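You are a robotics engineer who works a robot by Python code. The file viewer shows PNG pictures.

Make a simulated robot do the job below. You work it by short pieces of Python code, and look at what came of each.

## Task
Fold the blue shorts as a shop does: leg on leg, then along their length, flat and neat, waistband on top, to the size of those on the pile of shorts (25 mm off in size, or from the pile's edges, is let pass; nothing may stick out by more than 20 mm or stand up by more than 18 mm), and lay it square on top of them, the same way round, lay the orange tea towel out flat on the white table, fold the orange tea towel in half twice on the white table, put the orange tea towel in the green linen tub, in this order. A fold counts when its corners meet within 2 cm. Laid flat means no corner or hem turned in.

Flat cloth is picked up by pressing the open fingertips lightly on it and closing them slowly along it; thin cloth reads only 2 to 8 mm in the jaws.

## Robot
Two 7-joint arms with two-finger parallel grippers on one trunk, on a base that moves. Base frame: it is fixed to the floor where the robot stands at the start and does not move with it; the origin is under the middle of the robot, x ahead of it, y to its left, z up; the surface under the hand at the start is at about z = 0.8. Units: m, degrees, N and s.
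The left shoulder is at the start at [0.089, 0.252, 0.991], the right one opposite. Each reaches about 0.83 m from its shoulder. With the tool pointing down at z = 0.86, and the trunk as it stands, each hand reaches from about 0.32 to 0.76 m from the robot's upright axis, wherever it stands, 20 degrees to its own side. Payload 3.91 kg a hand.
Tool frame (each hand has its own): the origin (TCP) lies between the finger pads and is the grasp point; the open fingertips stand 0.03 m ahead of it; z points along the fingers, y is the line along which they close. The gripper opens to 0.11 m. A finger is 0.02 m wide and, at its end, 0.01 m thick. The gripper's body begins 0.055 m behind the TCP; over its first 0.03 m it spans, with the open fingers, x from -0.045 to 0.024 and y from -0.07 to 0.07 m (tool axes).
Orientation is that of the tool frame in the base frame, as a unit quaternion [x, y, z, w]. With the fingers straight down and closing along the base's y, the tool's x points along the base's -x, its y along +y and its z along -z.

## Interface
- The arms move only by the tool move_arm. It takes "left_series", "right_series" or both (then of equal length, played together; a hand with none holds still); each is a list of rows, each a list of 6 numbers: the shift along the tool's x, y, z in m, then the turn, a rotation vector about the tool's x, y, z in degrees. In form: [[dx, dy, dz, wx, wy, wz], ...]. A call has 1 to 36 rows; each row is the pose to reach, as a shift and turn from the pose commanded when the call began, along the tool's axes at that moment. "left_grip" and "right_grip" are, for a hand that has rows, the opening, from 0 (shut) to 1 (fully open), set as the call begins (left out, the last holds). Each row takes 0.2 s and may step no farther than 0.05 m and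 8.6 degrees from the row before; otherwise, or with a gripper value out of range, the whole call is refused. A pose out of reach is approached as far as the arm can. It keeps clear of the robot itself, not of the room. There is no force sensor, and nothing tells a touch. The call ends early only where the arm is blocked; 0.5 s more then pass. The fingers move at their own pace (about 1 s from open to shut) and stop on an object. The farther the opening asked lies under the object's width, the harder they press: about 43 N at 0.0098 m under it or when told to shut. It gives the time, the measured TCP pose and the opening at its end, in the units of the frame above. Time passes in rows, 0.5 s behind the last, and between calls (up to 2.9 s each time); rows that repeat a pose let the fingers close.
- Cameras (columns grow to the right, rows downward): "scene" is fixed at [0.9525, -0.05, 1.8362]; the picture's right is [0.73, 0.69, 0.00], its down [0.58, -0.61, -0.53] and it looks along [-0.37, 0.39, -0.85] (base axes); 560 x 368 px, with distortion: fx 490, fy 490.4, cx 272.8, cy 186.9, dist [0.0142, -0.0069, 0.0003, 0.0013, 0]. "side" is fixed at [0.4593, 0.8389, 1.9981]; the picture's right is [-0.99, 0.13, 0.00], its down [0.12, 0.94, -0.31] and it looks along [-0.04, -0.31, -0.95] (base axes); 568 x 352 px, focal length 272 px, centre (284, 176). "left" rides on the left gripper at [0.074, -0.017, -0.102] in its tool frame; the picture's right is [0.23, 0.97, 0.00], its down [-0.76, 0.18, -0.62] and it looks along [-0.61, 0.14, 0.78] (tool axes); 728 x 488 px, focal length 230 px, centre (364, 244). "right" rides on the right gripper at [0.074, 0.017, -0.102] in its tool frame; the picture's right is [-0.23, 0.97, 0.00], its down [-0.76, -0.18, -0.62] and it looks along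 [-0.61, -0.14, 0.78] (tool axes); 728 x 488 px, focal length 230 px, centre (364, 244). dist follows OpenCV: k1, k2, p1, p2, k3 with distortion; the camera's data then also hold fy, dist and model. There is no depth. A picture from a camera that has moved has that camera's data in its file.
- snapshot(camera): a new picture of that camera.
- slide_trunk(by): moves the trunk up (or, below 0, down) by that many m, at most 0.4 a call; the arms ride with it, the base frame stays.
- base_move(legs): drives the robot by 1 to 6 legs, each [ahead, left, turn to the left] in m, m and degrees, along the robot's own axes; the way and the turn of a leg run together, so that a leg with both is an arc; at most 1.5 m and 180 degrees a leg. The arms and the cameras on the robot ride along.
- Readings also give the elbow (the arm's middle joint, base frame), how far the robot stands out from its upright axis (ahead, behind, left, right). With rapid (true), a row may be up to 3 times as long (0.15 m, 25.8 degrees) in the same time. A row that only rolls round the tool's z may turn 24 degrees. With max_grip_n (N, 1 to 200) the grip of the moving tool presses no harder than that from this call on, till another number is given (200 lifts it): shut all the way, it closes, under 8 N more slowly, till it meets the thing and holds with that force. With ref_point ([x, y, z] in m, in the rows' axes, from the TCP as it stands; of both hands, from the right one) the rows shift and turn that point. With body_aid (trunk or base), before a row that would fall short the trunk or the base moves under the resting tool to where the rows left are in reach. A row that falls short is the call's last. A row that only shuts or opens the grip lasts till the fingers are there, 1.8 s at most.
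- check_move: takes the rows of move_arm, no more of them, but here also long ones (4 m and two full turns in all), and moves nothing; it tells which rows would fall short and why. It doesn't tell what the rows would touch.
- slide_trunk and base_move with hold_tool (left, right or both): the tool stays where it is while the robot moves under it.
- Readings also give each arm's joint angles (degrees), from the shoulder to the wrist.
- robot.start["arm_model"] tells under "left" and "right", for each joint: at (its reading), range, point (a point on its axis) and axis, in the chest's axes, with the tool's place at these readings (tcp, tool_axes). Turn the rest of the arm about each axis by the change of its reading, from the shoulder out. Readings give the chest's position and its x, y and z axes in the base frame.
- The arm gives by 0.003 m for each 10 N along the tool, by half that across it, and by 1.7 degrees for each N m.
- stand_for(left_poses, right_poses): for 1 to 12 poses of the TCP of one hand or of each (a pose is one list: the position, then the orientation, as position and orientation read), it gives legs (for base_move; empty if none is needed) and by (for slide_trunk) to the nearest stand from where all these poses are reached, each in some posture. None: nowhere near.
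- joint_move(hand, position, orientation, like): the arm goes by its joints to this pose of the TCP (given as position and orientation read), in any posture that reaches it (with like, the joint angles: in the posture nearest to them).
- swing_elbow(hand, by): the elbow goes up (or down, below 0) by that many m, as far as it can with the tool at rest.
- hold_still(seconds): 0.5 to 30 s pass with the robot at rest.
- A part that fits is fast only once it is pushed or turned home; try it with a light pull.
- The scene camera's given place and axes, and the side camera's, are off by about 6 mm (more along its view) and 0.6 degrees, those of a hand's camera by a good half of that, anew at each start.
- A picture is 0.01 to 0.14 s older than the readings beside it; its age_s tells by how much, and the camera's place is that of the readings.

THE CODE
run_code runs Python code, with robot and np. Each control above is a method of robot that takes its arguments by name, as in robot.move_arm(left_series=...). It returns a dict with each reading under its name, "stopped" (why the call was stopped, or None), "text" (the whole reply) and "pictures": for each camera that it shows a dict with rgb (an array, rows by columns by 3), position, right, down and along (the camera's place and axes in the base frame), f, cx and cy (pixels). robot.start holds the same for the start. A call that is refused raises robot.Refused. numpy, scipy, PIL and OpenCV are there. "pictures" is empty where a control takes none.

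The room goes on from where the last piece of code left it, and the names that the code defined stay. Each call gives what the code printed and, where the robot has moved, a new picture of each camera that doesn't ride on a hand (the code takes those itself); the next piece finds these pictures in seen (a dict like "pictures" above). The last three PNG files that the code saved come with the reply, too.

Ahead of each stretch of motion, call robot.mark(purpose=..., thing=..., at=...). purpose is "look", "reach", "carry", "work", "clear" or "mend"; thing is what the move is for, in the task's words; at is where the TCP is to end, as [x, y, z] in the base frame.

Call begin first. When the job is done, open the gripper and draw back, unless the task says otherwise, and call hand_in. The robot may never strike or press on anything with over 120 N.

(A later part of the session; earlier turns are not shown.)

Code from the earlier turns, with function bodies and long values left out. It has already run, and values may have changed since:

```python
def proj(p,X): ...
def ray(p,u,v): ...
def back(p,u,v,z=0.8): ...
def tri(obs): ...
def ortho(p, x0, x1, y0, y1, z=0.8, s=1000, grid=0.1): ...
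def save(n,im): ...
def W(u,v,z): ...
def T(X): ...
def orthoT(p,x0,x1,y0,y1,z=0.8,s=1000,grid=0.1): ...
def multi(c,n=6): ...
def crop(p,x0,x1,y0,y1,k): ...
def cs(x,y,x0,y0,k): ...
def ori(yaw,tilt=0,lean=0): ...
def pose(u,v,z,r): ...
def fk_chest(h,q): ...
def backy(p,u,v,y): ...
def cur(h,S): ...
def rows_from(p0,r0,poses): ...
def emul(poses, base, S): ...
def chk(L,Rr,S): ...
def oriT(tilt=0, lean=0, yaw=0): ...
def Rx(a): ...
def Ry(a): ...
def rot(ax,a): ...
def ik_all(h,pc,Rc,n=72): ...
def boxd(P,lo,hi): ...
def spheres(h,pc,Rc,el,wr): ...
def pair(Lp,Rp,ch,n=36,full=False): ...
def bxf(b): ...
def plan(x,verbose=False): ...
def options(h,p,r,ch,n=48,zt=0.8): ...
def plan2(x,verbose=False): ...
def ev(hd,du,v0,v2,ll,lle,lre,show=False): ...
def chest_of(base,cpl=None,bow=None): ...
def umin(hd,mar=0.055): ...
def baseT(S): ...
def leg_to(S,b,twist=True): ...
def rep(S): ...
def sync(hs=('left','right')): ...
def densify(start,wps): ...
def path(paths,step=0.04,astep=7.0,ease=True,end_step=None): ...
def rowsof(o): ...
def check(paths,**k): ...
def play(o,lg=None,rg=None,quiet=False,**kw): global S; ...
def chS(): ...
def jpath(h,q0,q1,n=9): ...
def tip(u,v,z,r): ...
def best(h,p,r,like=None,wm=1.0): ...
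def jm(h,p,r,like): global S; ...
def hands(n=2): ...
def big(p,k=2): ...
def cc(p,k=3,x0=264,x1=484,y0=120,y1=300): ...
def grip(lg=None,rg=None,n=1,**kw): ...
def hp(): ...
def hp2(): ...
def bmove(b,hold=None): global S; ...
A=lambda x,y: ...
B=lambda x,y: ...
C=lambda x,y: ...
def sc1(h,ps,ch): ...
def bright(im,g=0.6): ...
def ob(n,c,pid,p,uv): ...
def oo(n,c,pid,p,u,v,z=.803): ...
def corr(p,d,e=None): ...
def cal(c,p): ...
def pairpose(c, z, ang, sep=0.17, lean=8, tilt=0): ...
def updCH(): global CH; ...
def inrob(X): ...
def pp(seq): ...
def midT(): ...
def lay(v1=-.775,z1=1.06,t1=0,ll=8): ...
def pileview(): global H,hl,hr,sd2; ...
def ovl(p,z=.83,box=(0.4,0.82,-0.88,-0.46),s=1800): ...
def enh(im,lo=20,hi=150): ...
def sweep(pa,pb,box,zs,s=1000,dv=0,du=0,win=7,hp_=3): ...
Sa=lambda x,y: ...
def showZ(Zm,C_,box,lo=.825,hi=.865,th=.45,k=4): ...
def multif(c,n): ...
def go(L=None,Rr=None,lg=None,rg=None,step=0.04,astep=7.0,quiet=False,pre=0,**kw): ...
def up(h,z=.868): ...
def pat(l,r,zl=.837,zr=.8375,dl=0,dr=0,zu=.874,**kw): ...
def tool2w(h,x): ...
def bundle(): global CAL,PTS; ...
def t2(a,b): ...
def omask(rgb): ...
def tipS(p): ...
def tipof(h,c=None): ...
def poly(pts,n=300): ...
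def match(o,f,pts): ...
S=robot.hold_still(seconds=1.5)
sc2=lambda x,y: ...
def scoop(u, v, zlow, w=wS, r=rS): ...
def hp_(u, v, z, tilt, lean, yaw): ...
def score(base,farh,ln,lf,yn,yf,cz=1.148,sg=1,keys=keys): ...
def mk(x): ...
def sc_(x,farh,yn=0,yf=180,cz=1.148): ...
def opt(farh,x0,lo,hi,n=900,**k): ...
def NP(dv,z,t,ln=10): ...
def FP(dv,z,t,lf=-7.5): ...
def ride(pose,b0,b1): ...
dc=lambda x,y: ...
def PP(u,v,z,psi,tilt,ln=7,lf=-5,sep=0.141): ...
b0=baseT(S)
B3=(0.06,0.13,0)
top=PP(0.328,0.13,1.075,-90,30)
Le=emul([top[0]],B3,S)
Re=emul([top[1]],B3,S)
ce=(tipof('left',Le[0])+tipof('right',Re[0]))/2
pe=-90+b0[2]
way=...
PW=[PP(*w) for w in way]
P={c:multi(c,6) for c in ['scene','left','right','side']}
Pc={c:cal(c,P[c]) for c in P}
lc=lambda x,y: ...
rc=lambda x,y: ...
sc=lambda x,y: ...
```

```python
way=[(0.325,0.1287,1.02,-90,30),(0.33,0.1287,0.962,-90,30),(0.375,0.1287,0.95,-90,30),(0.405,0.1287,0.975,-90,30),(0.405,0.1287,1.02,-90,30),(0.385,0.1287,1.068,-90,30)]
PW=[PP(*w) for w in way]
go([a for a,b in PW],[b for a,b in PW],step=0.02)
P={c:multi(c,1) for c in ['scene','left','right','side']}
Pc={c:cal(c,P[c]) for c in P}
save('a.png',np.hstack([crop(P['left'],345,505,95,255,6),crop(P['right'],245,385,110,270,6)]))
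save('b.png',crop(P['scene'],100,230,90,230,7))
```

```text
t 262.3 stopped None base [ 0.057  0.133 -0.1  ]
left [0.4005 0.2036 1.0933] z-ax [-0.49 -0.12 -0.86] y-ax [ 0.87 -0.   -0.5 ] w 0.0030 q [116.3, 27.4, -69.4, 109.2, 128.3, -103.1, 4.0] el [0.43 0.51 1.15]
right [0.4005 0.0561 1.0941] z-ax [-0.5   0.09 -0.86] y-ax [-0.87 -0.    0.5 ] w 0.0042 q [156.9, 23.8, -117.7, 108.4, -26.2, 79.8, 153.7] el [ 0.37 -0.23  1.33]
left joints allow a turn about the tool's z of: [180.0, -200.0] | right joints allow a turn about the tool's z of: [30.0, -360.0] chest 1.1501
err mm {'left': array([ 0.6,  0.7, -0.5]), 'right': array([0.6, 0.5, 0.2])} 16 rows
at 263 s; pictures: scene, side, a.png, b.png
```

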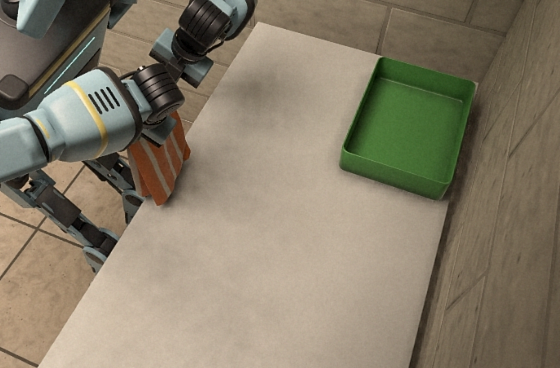

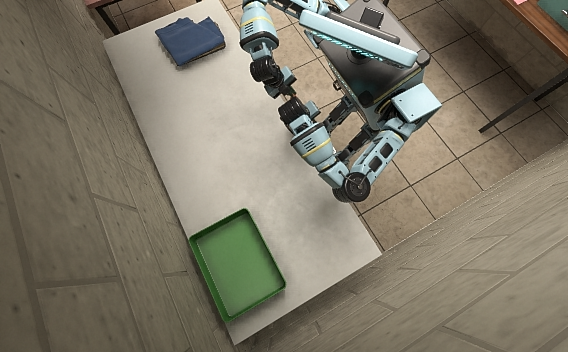

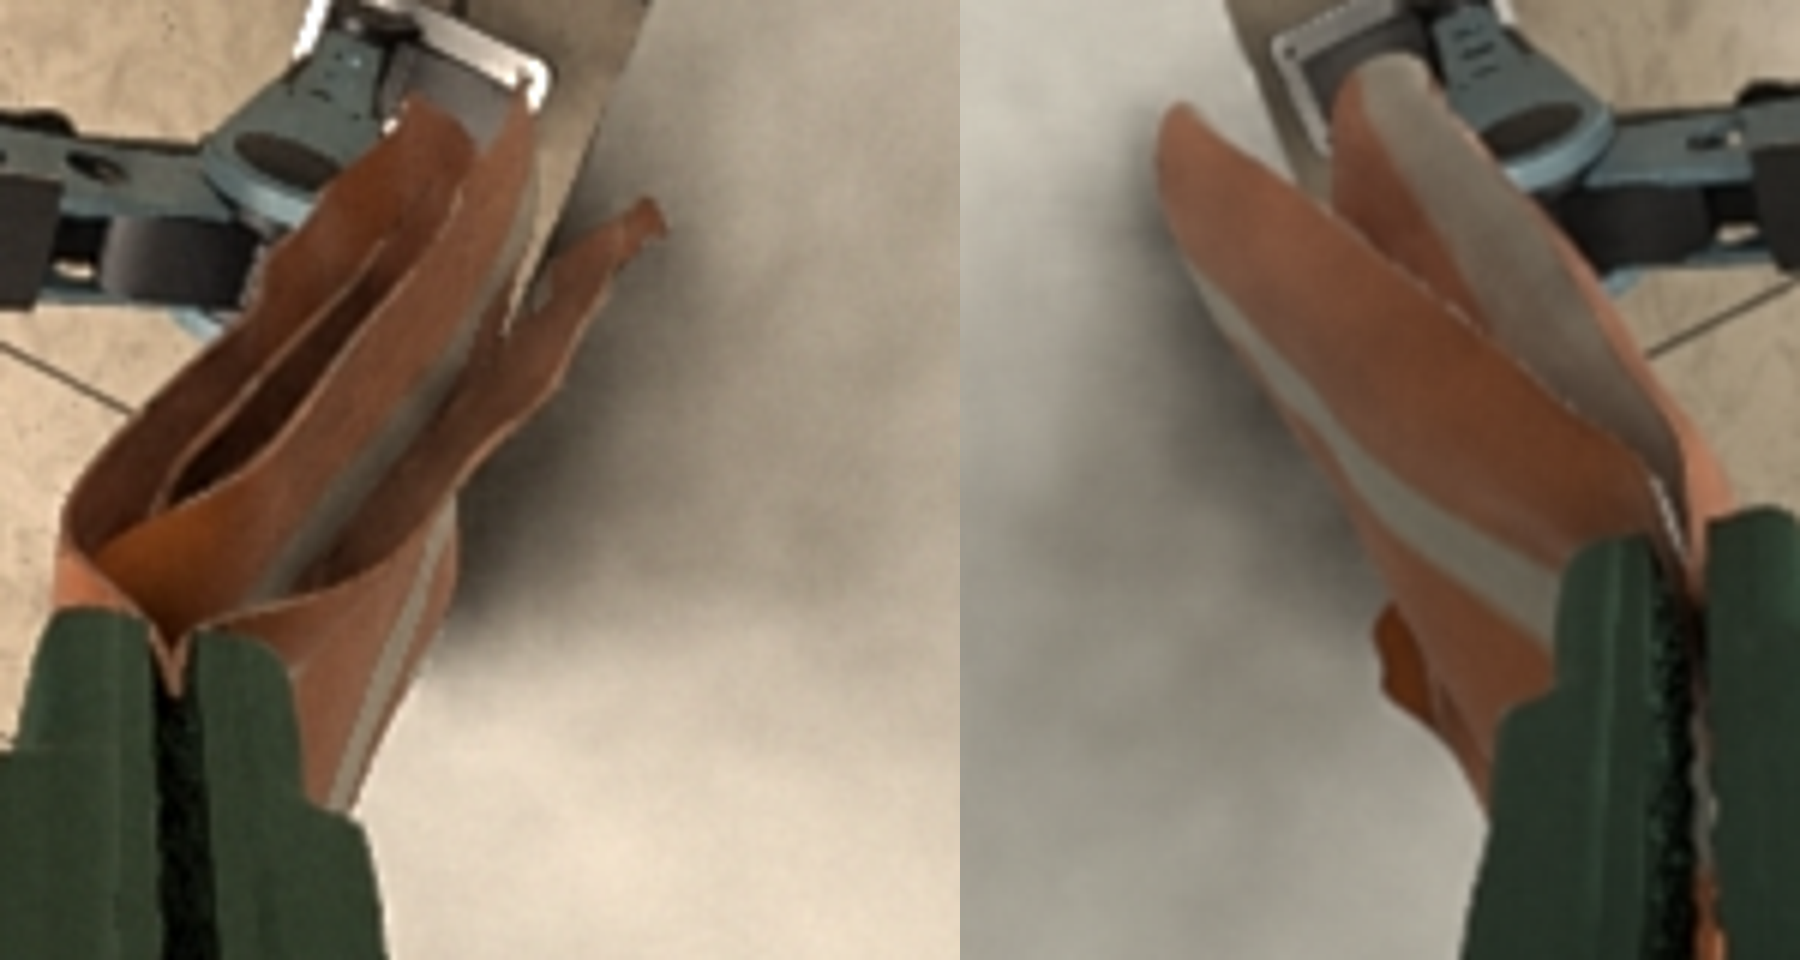

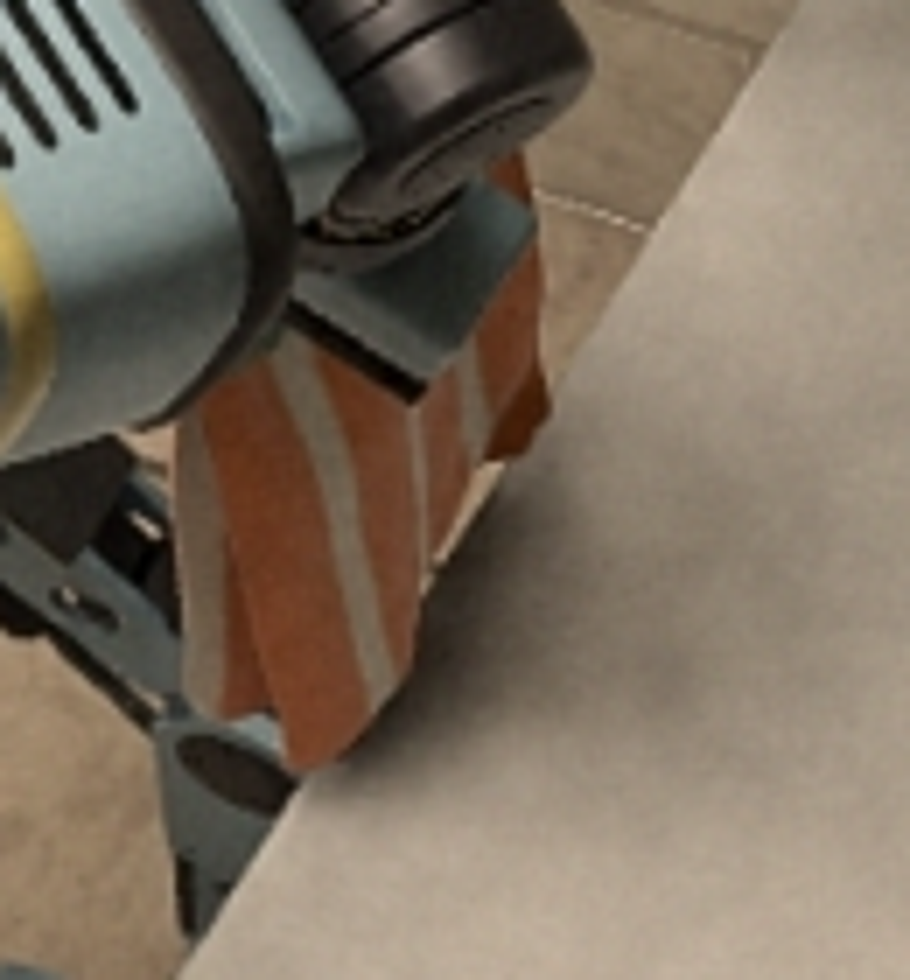

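```python
P={c:multi(c,8) for c in ['scene','left','right','side']}
Pc={c:cal(c,P[c]) for c in P}
save('a.png',np.hstack([crop(P['left'],415,475,110,170,12),crop(P['right'],300,345,195,255,12),crop(P['scene'],160,205,125,170,16)]))
```

```text
at 266 s; pictures: a.png
```

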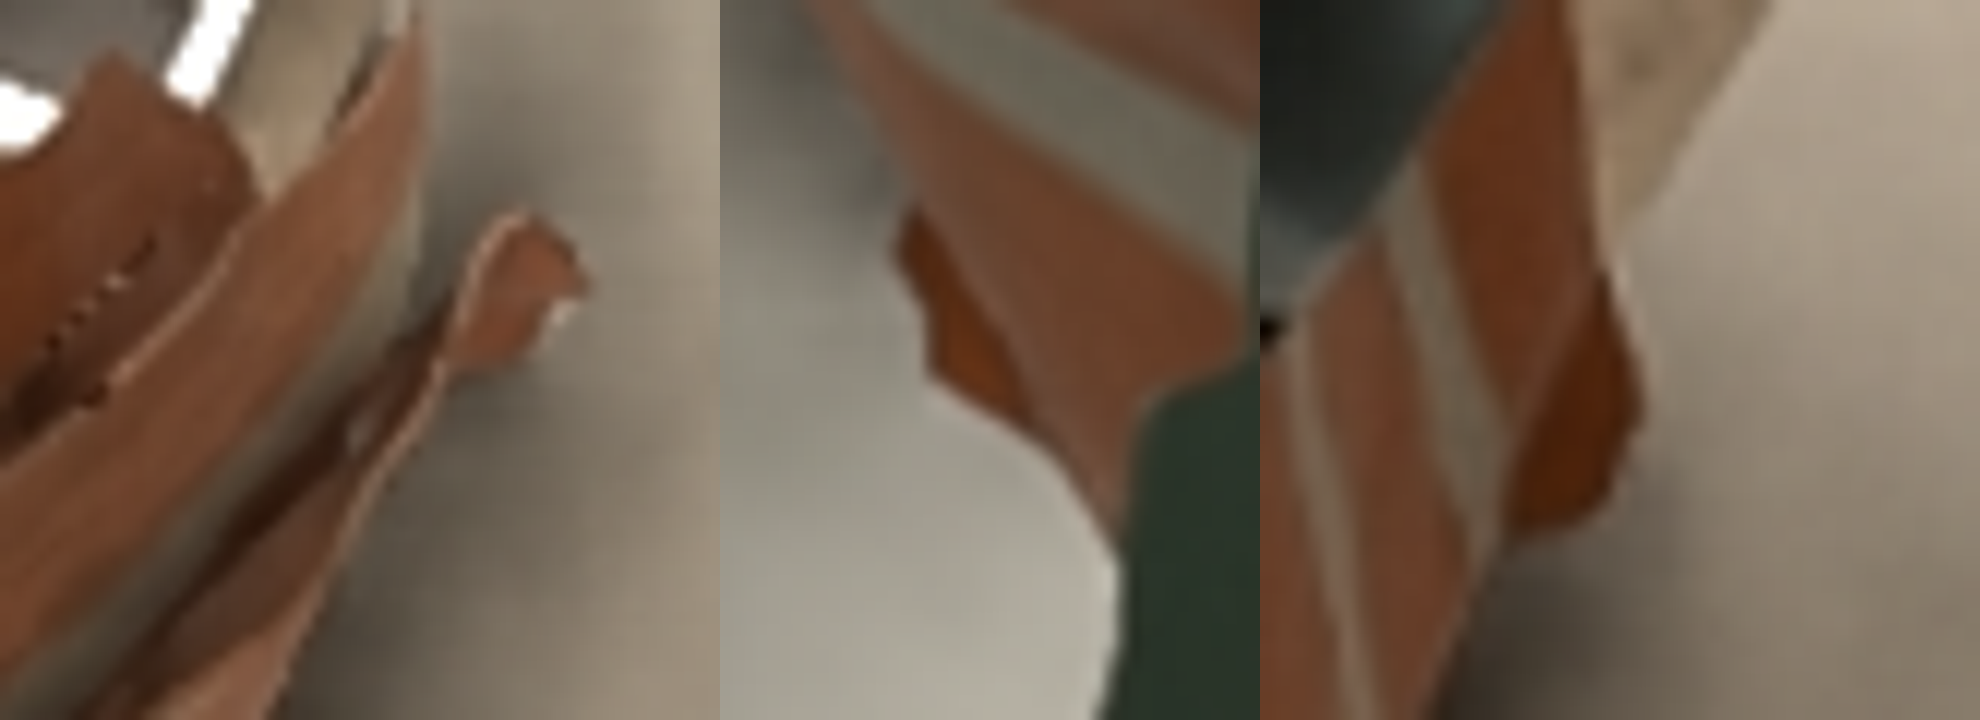

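```python
vc=0.1287
way=[(0.338,vc,1.058,-90,30),(0.32,vc,1.0,-90,30),(0.322,vc,0.89,-90,30),(0.355,vc,0.84,-90,30),(0.43,vc,0.826,-90,30),(0.55,vc,0.823,-90,28),(0.638,vc,0.82,-90,23)]
PW=[PP(*w) for w in way]
print([round(float(pair(a,b,chS())),3) for a,b in PW])
robot.mark(purpose='work',thing='orange tea towel',at=list(PW[-1][1][0]))
go([a for a,b in PW],[b for a,b in PW],step=0.027)
P={c:multi(c,2) for c in ['scene','left','right','side']}
Pc={c:cal(c,P[c]) for c in P}
save('a.png',np.vstack([P['left']['rgb'],P['right']['rgb']]))
save('b.png',np.hstack([orthoT(Pc[c],0.33,0.72,-0.02,0.28,0.806,2400,0.05) for c in ['scene','side']]))
```

```text
[0.06, 0.062, 0.063, 0.063, 0.063, 0.063, 0.02]
t 270.8 stopped None base [ 0.057  0.133 -0.1  ]
left [0.65   0.2025 0.8473] z-ax [-0.39 -0.12 -0.91] y-ax [ 0.92 -0.   -0.39] w 0.0030 q [104.1, 0.1, -85.4, 29.9, 97.6, -98.0, -58.6] el [0.45 0.35 1.07]
right [0.6503 0.0558 0.8477] z-ax [-0.39  0.09 -0.92] y-ax [-0.92 -0.    0.39] w 0.0041 q [113.4, -3.9, -125.7, 28.0, -44.2, 89.9, 116.2] el [ 0.45 -0.07  1.1 ]
left joints allow a turn about the tool's z of: [110.0, -230.0] | right joints allow a turn about the tool's z of: [60.0, -290.0] chest 1.1493
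err mm {'left': array([ 0.4, -0.4, -0.1]), 'right': array([0.6, 0.2, 0.2])} 22 rows
at 271 s; pictures: scene, side, a.png, b.png
```

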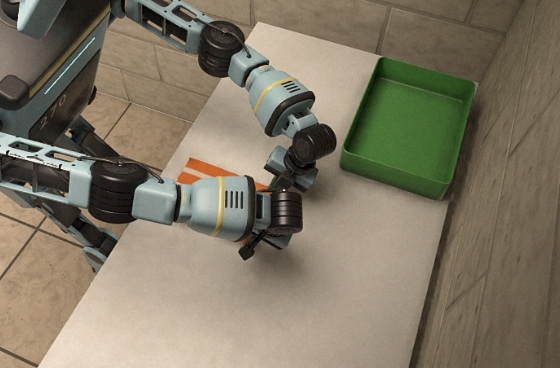

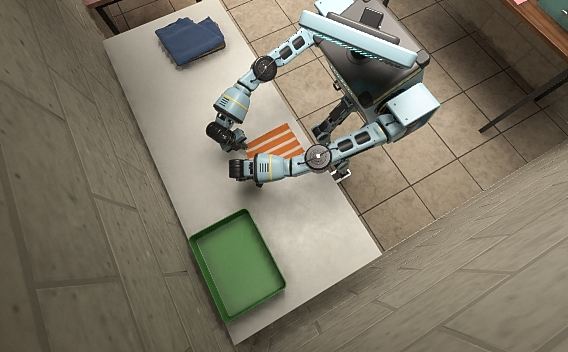

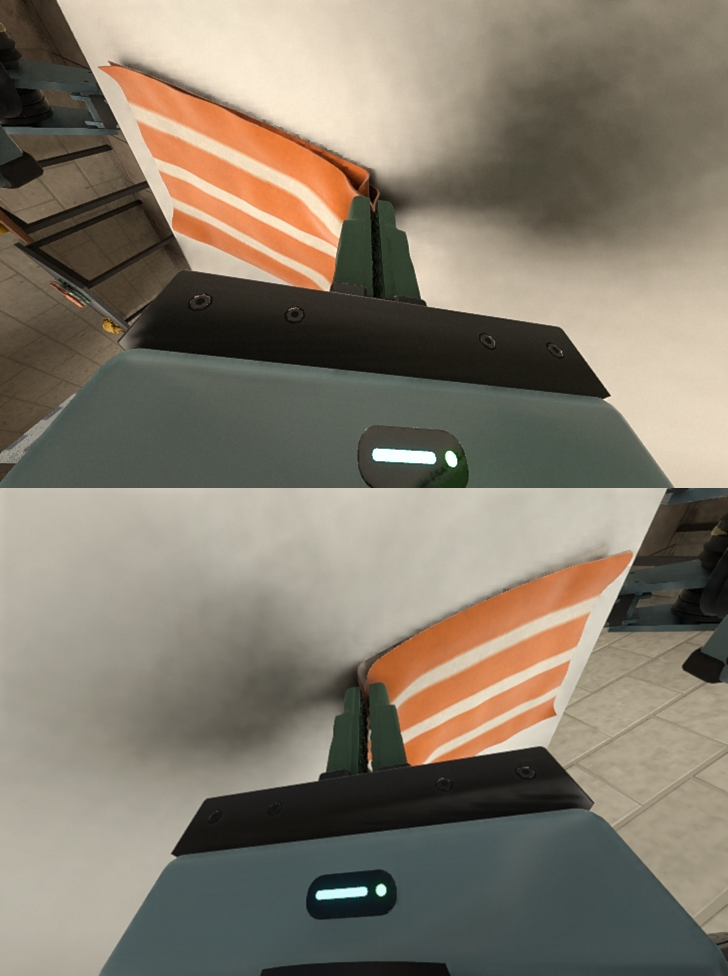

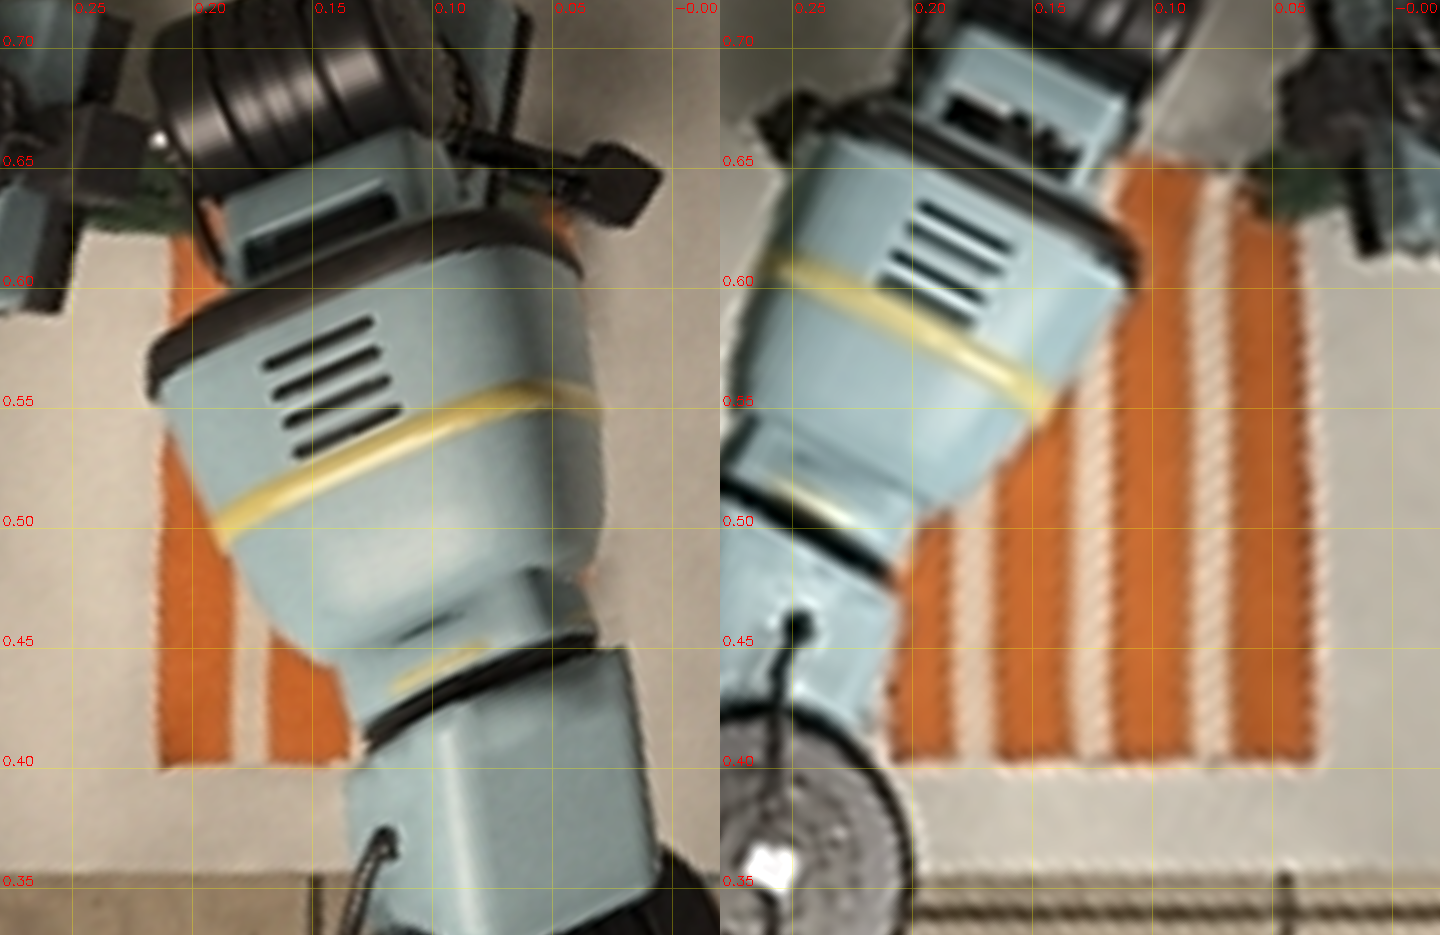

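```python
P={c:multi(c,10) for c in ['scene','left','right','side']}
Pc={c:cal(c,P[c]) for c in P}
save('a.png',crop(P['left'],90,210,45,125,12))
save('b.png',crop(P['right'],540,650,45,125,12))
save('c.png',np.hstack([crop(P['left'],290,410,130,240,7),crop(P['right'],330,440,130,240,7)]))
```

```text
at 271 s; pictures: a.png, b.png, c.png
```

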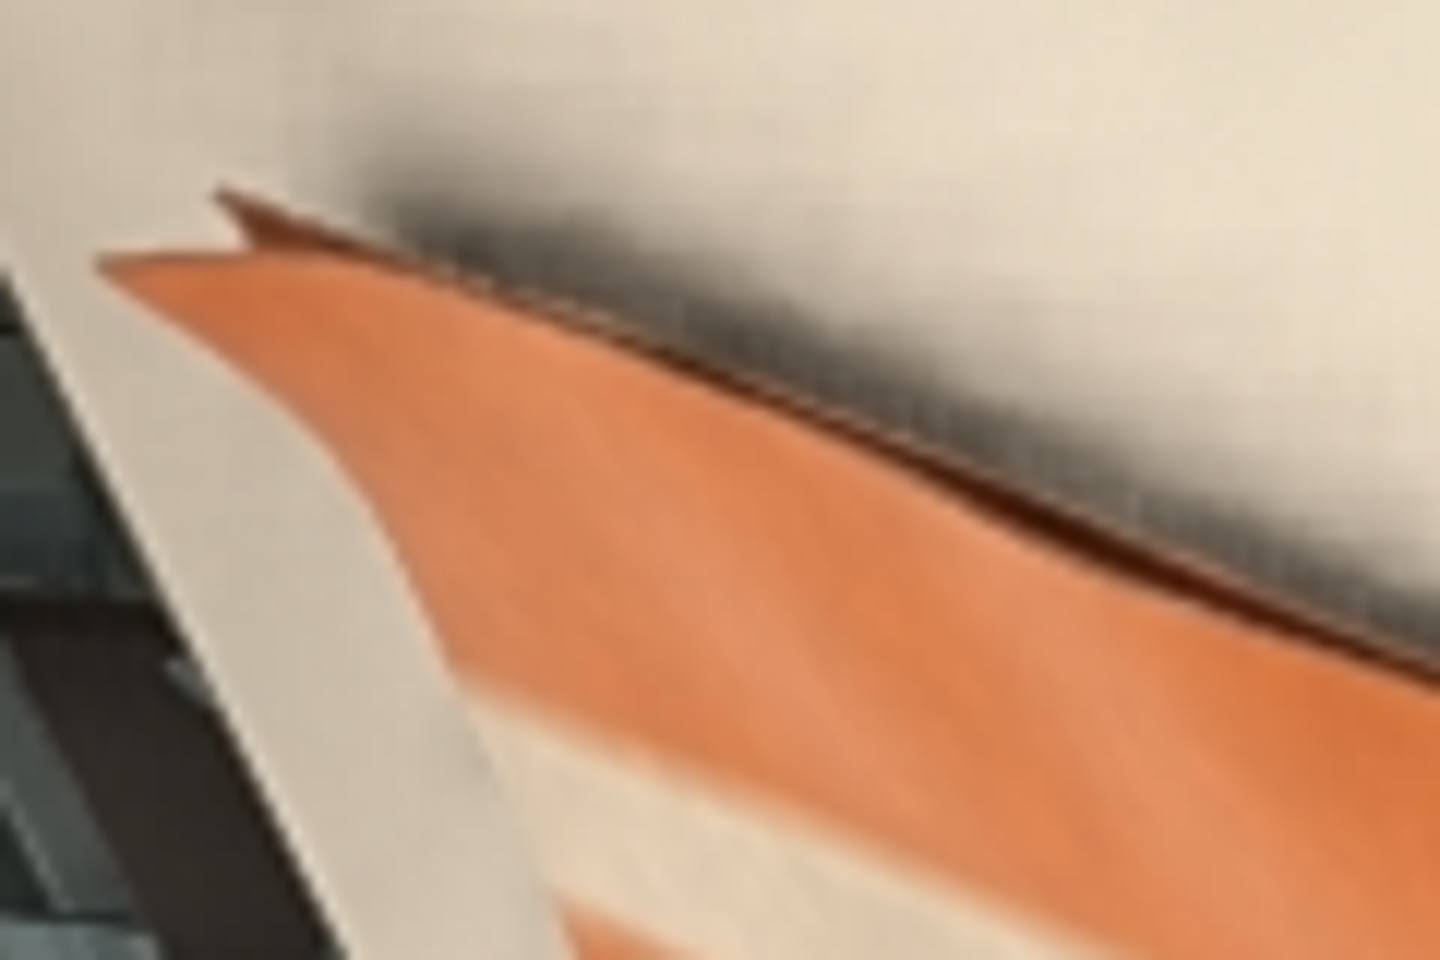

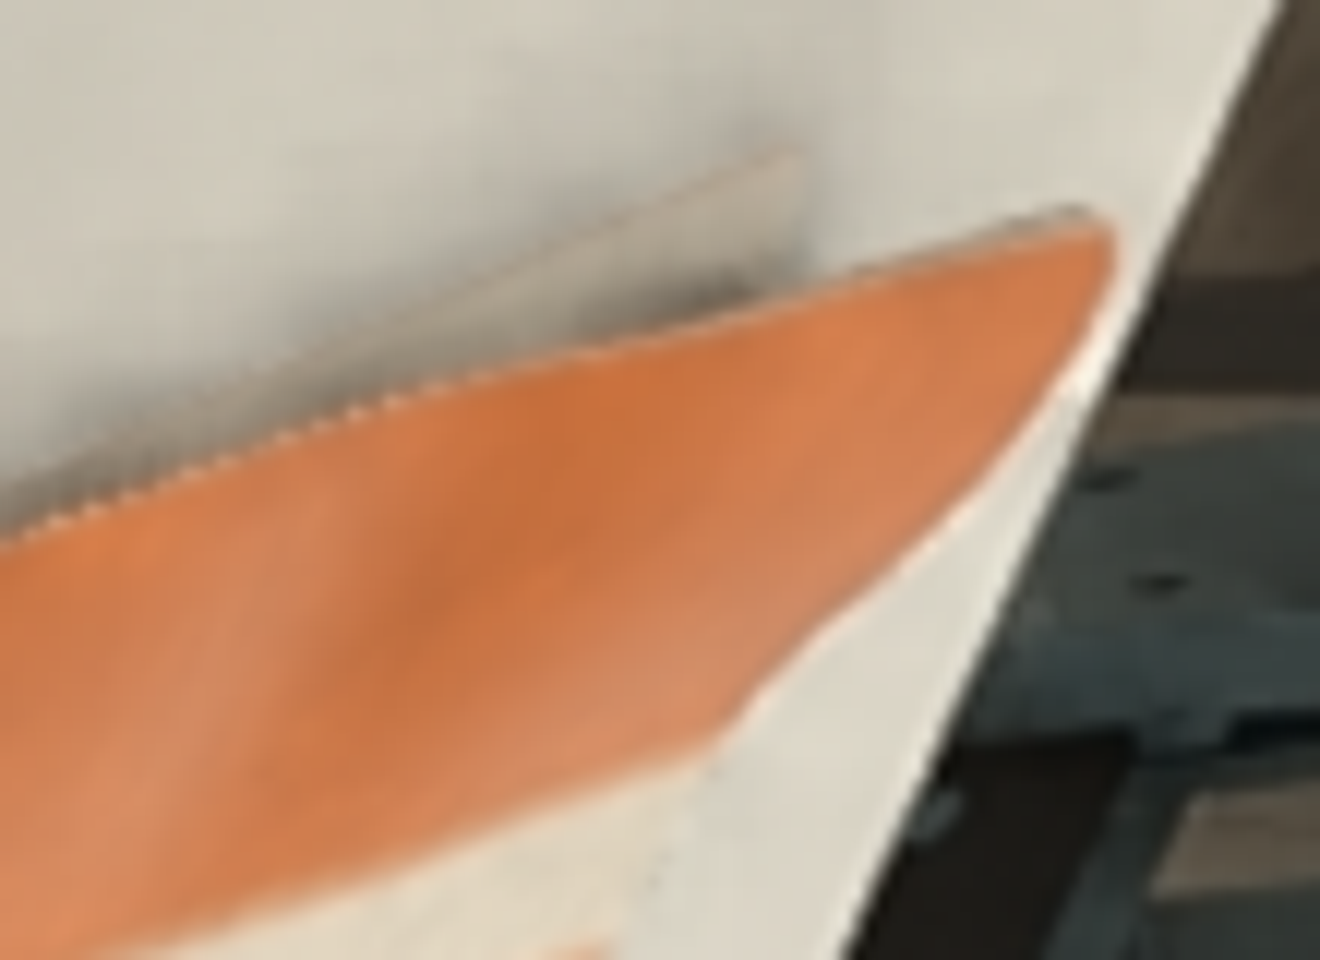

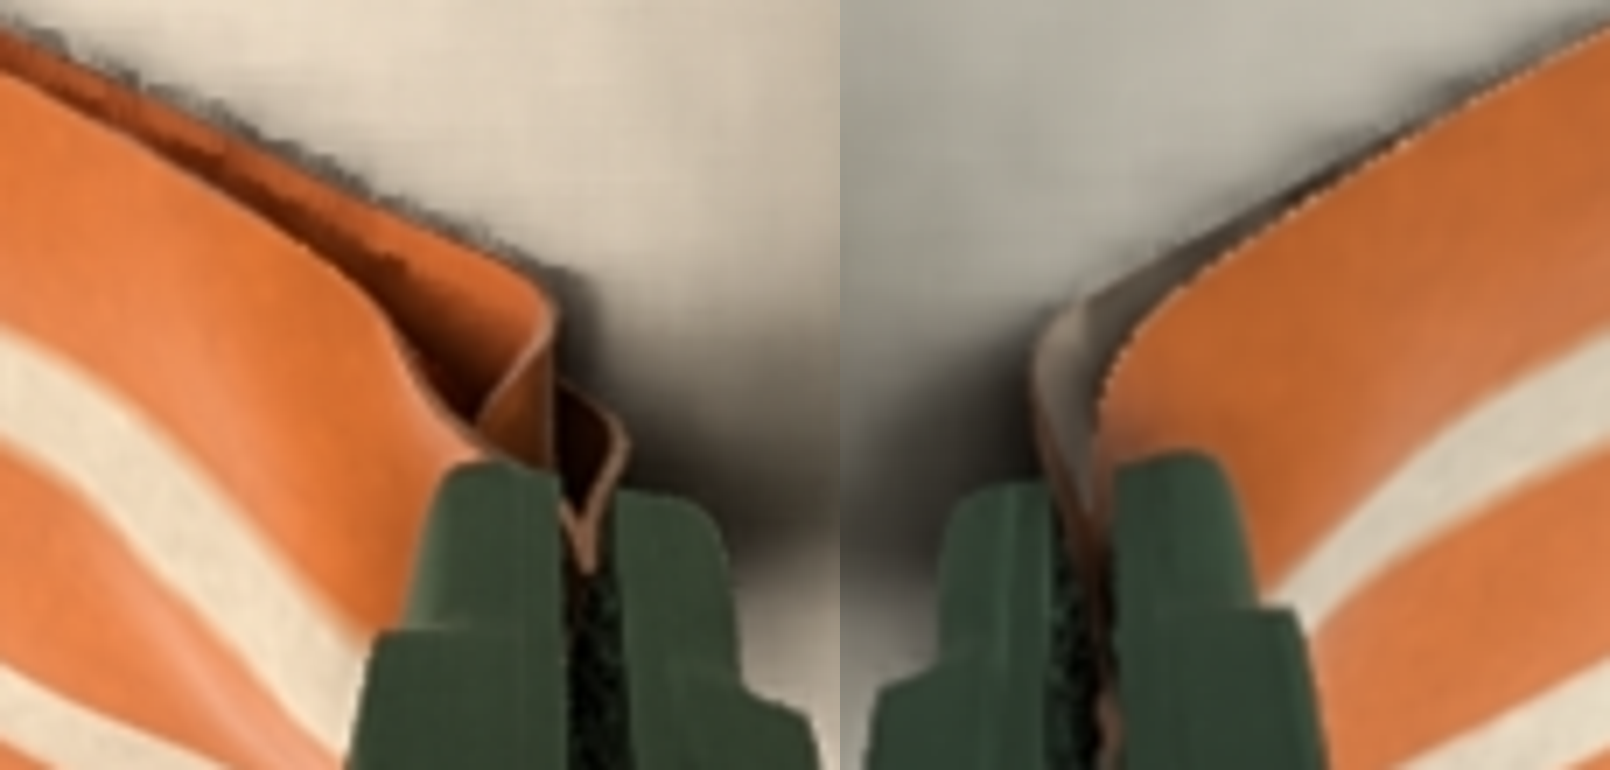

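```python
lc=lambda x,y:cs(x,y,90,45,12); rc=lambda x,y:cs(x,y,540,45,12)
for n,a in [('third',(215,188)),('C',(95,262)),('stripe',(462,690))]:
    print(n,[T(back(Pc['left'],*lc(*a),z)).round(3) for z in [0.799,0.805,0.81,0.815]])
for n,a in [('bot far',(803,150)),('top far',(1090,207)),('stripe',(715,755))]:
    print(n,[T(back(Pc['right'],*rc(*a),z)).round(3) for z in [0.799,0.805,0.81,0.815]])
save('a.png',np.hstack([crop(P['scene'],170,220,145,190,16),crop(P['side'],275,320,115,160,16)]))
```

```text
third [array([0.387, 0.207, 0.799]), array([0.399, 0.21 , 0.805]), array([0.41 , 0.213, 0.81 ]), array([0.42 , 0.216, 0.815])]
C [array([0.368, 0.198, 0.799]), array([0.381, 0.202, 0.805]), array([0.392, 0.205, 0.81 ]), array([0.403, 0.208, 0.815])]
stripe [array([0.39 , 0.177, 0.799]), array([0.402, 0.182, 0.805]), array([0.412, 0.186, 0.81 ]), array([0.423, 0.19 , 0.815])]
bot far [array([0.405, 0.034, 0.799]), array([0.416, 0.031, 0.805]), array([0.426, 0.029, 0.81 ]), array([0.435, 0.026, 0.815])]
top far [array([0.368, 0.047, 0.799]), array([0.381, 0.043, 0.805]), array([0.391, 0.04 , 0.81 ]), array([0.402, 0.038, 0.815])]
stripe [array([0.385, 0.077, 0.799]), array([0.398, 0.073, 0.805]), array([0.408, 0.069, 0.81 ]), array([0.418, 0.065, 0.815])]
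at 271 s; pictures: a.png
```

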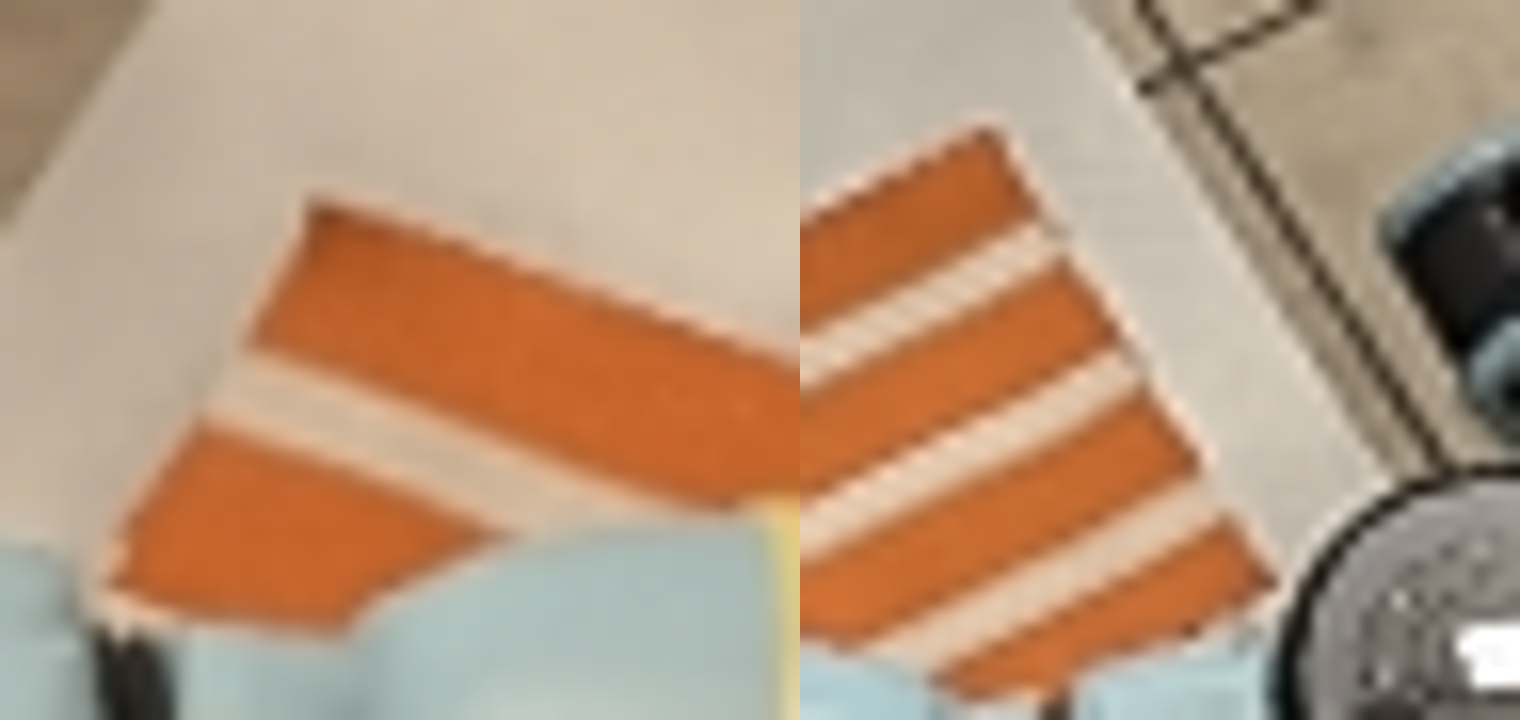

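```python
robot.mark(purpose='clear',thing='orange tea towel',at=list(W(0.56,-0.14,0.96)))
a=PP(0.642,vc,0.818,-90,20); b=PP(0.648,vc,0.818,-90,17)
play({'left':[a[0]],'right':[a[1]]},quiet=True)
play({'left':[a[0],b[0]],'right':[a[1],b[1]]},lg=0.25,rg=0.25,quiet=True)
PW=[PP(0.668,vc,0.82,-90,7),PP(0.682,vc,0.835,-90,0)]
Lw=[x[0] for x in PW]+[tip(0.675,0.205,0.875,oriT(0,0,-90)),tip(0.655,0.20,0.90,oriT(0,0,-90))]
Rw=[x[1] for x in PW]+[tip(0.66,0.02,0.89,oriT(0,0,85)),tip(0.56,-0.14,0.93,oriT(0,0,100))]
go(Lw,Rw,step=0.03)
P={c:multi(c,4) for c in ['scene','left','right','side']}
Pc={c:cal(c,P[c]) for c in P}
save('a.png',np.vstack([P['left']['rgb'],P['right']['rgb']]))
save('b.png',np.hstack([orthoT(Pc[c],0.33,0.72,-0.02,0.28,0.806,2400,0.05) for c in ['scene','side']]))
```

```text
t 275.6 stopped None base [ 0.057  0.133 -0.1  ]
left [0.6558 0.1996 0.9293] z-ax [-0. -0. -1.] y-ax [ 1.  0. -0.] w 0.0278 q [113.5, 13.8, -88.7, 67.9, 87.2, -89.2, -35.8] el [0.45 0.43 1.12]
right [ 0.5603 -0.1396  0.9594] z-ax [ 0.  0. -1.] y-ax [-0.99 -0.17 -0.  ] w 0.0271 q [141.6, 47.4, -122.2, 104.6, -76.6, 73.4, 130.7] el [ 0.35 -0.35  1.23]
left joints allow a turn about the tool's z of: [130.0, -210.0] | right joints allow a turn about the tool's z of: [50.0, -300.0] chest 1.1495
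err mm {'left': array([ 0.8, -0.4, -0.7]), 'right': array([ 0.3,  0.4, -0.6])} 13 rows
at 276 s; pictures: scene, side, a.png, b.png
```

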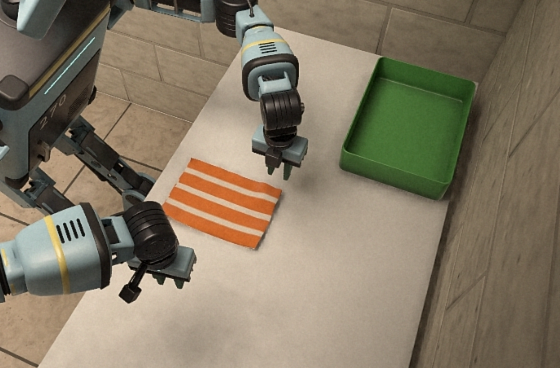

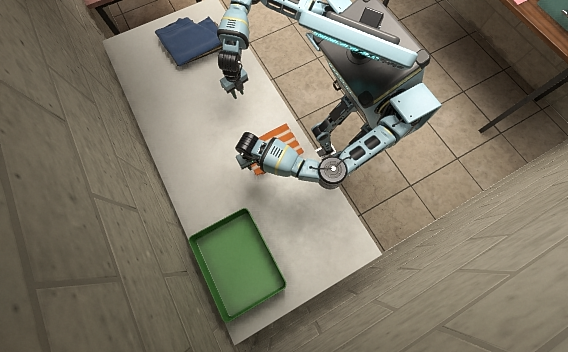

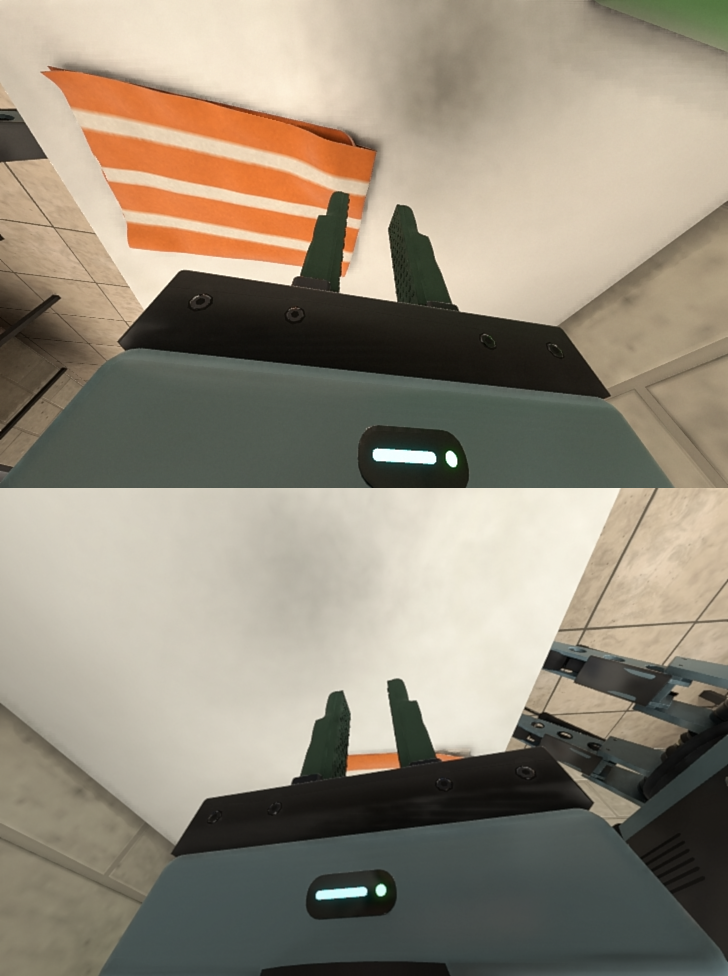

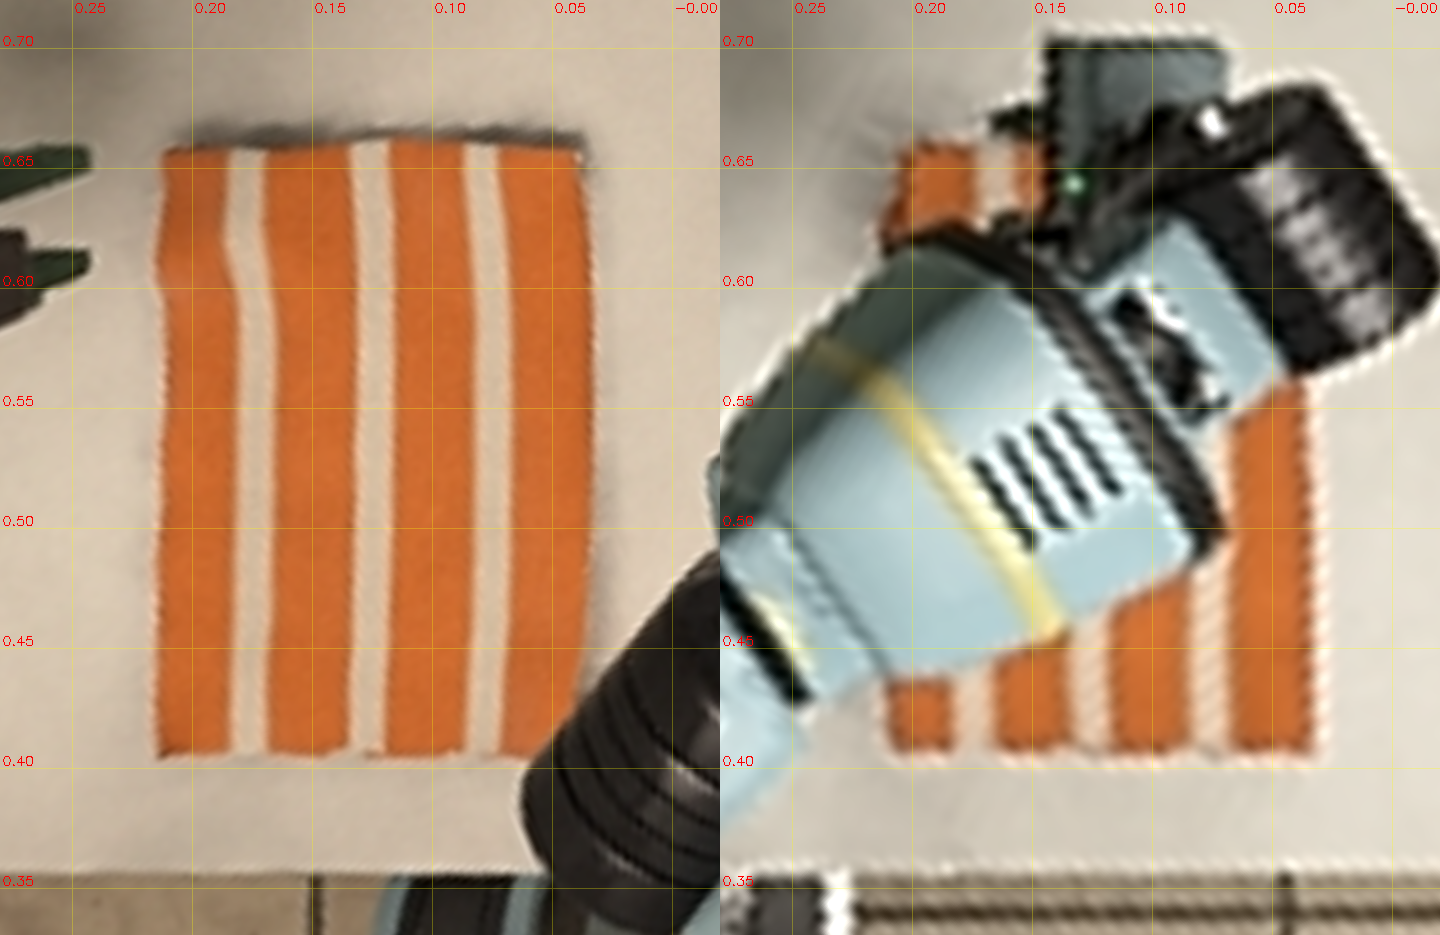

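```python
P={c:multi(c,16) for c in ['scene','left','side']}
Pc={c:cal(c,P[c]) for c in P}
im=crop(P['left'],30,150,45,115,12)
save('a.png',(255*(im/255.)**0.6).astype(np.uint8))
save('b.png',np.hstack([crop(P['side'],285,320,135,170,22),crop(P['scene'],175,210,145,180,22)]))
save('c.png',crop(P['left'],270,400,105,200,10))
```

```text
at 276 s; pictures: a.png, b.png, c.png
```

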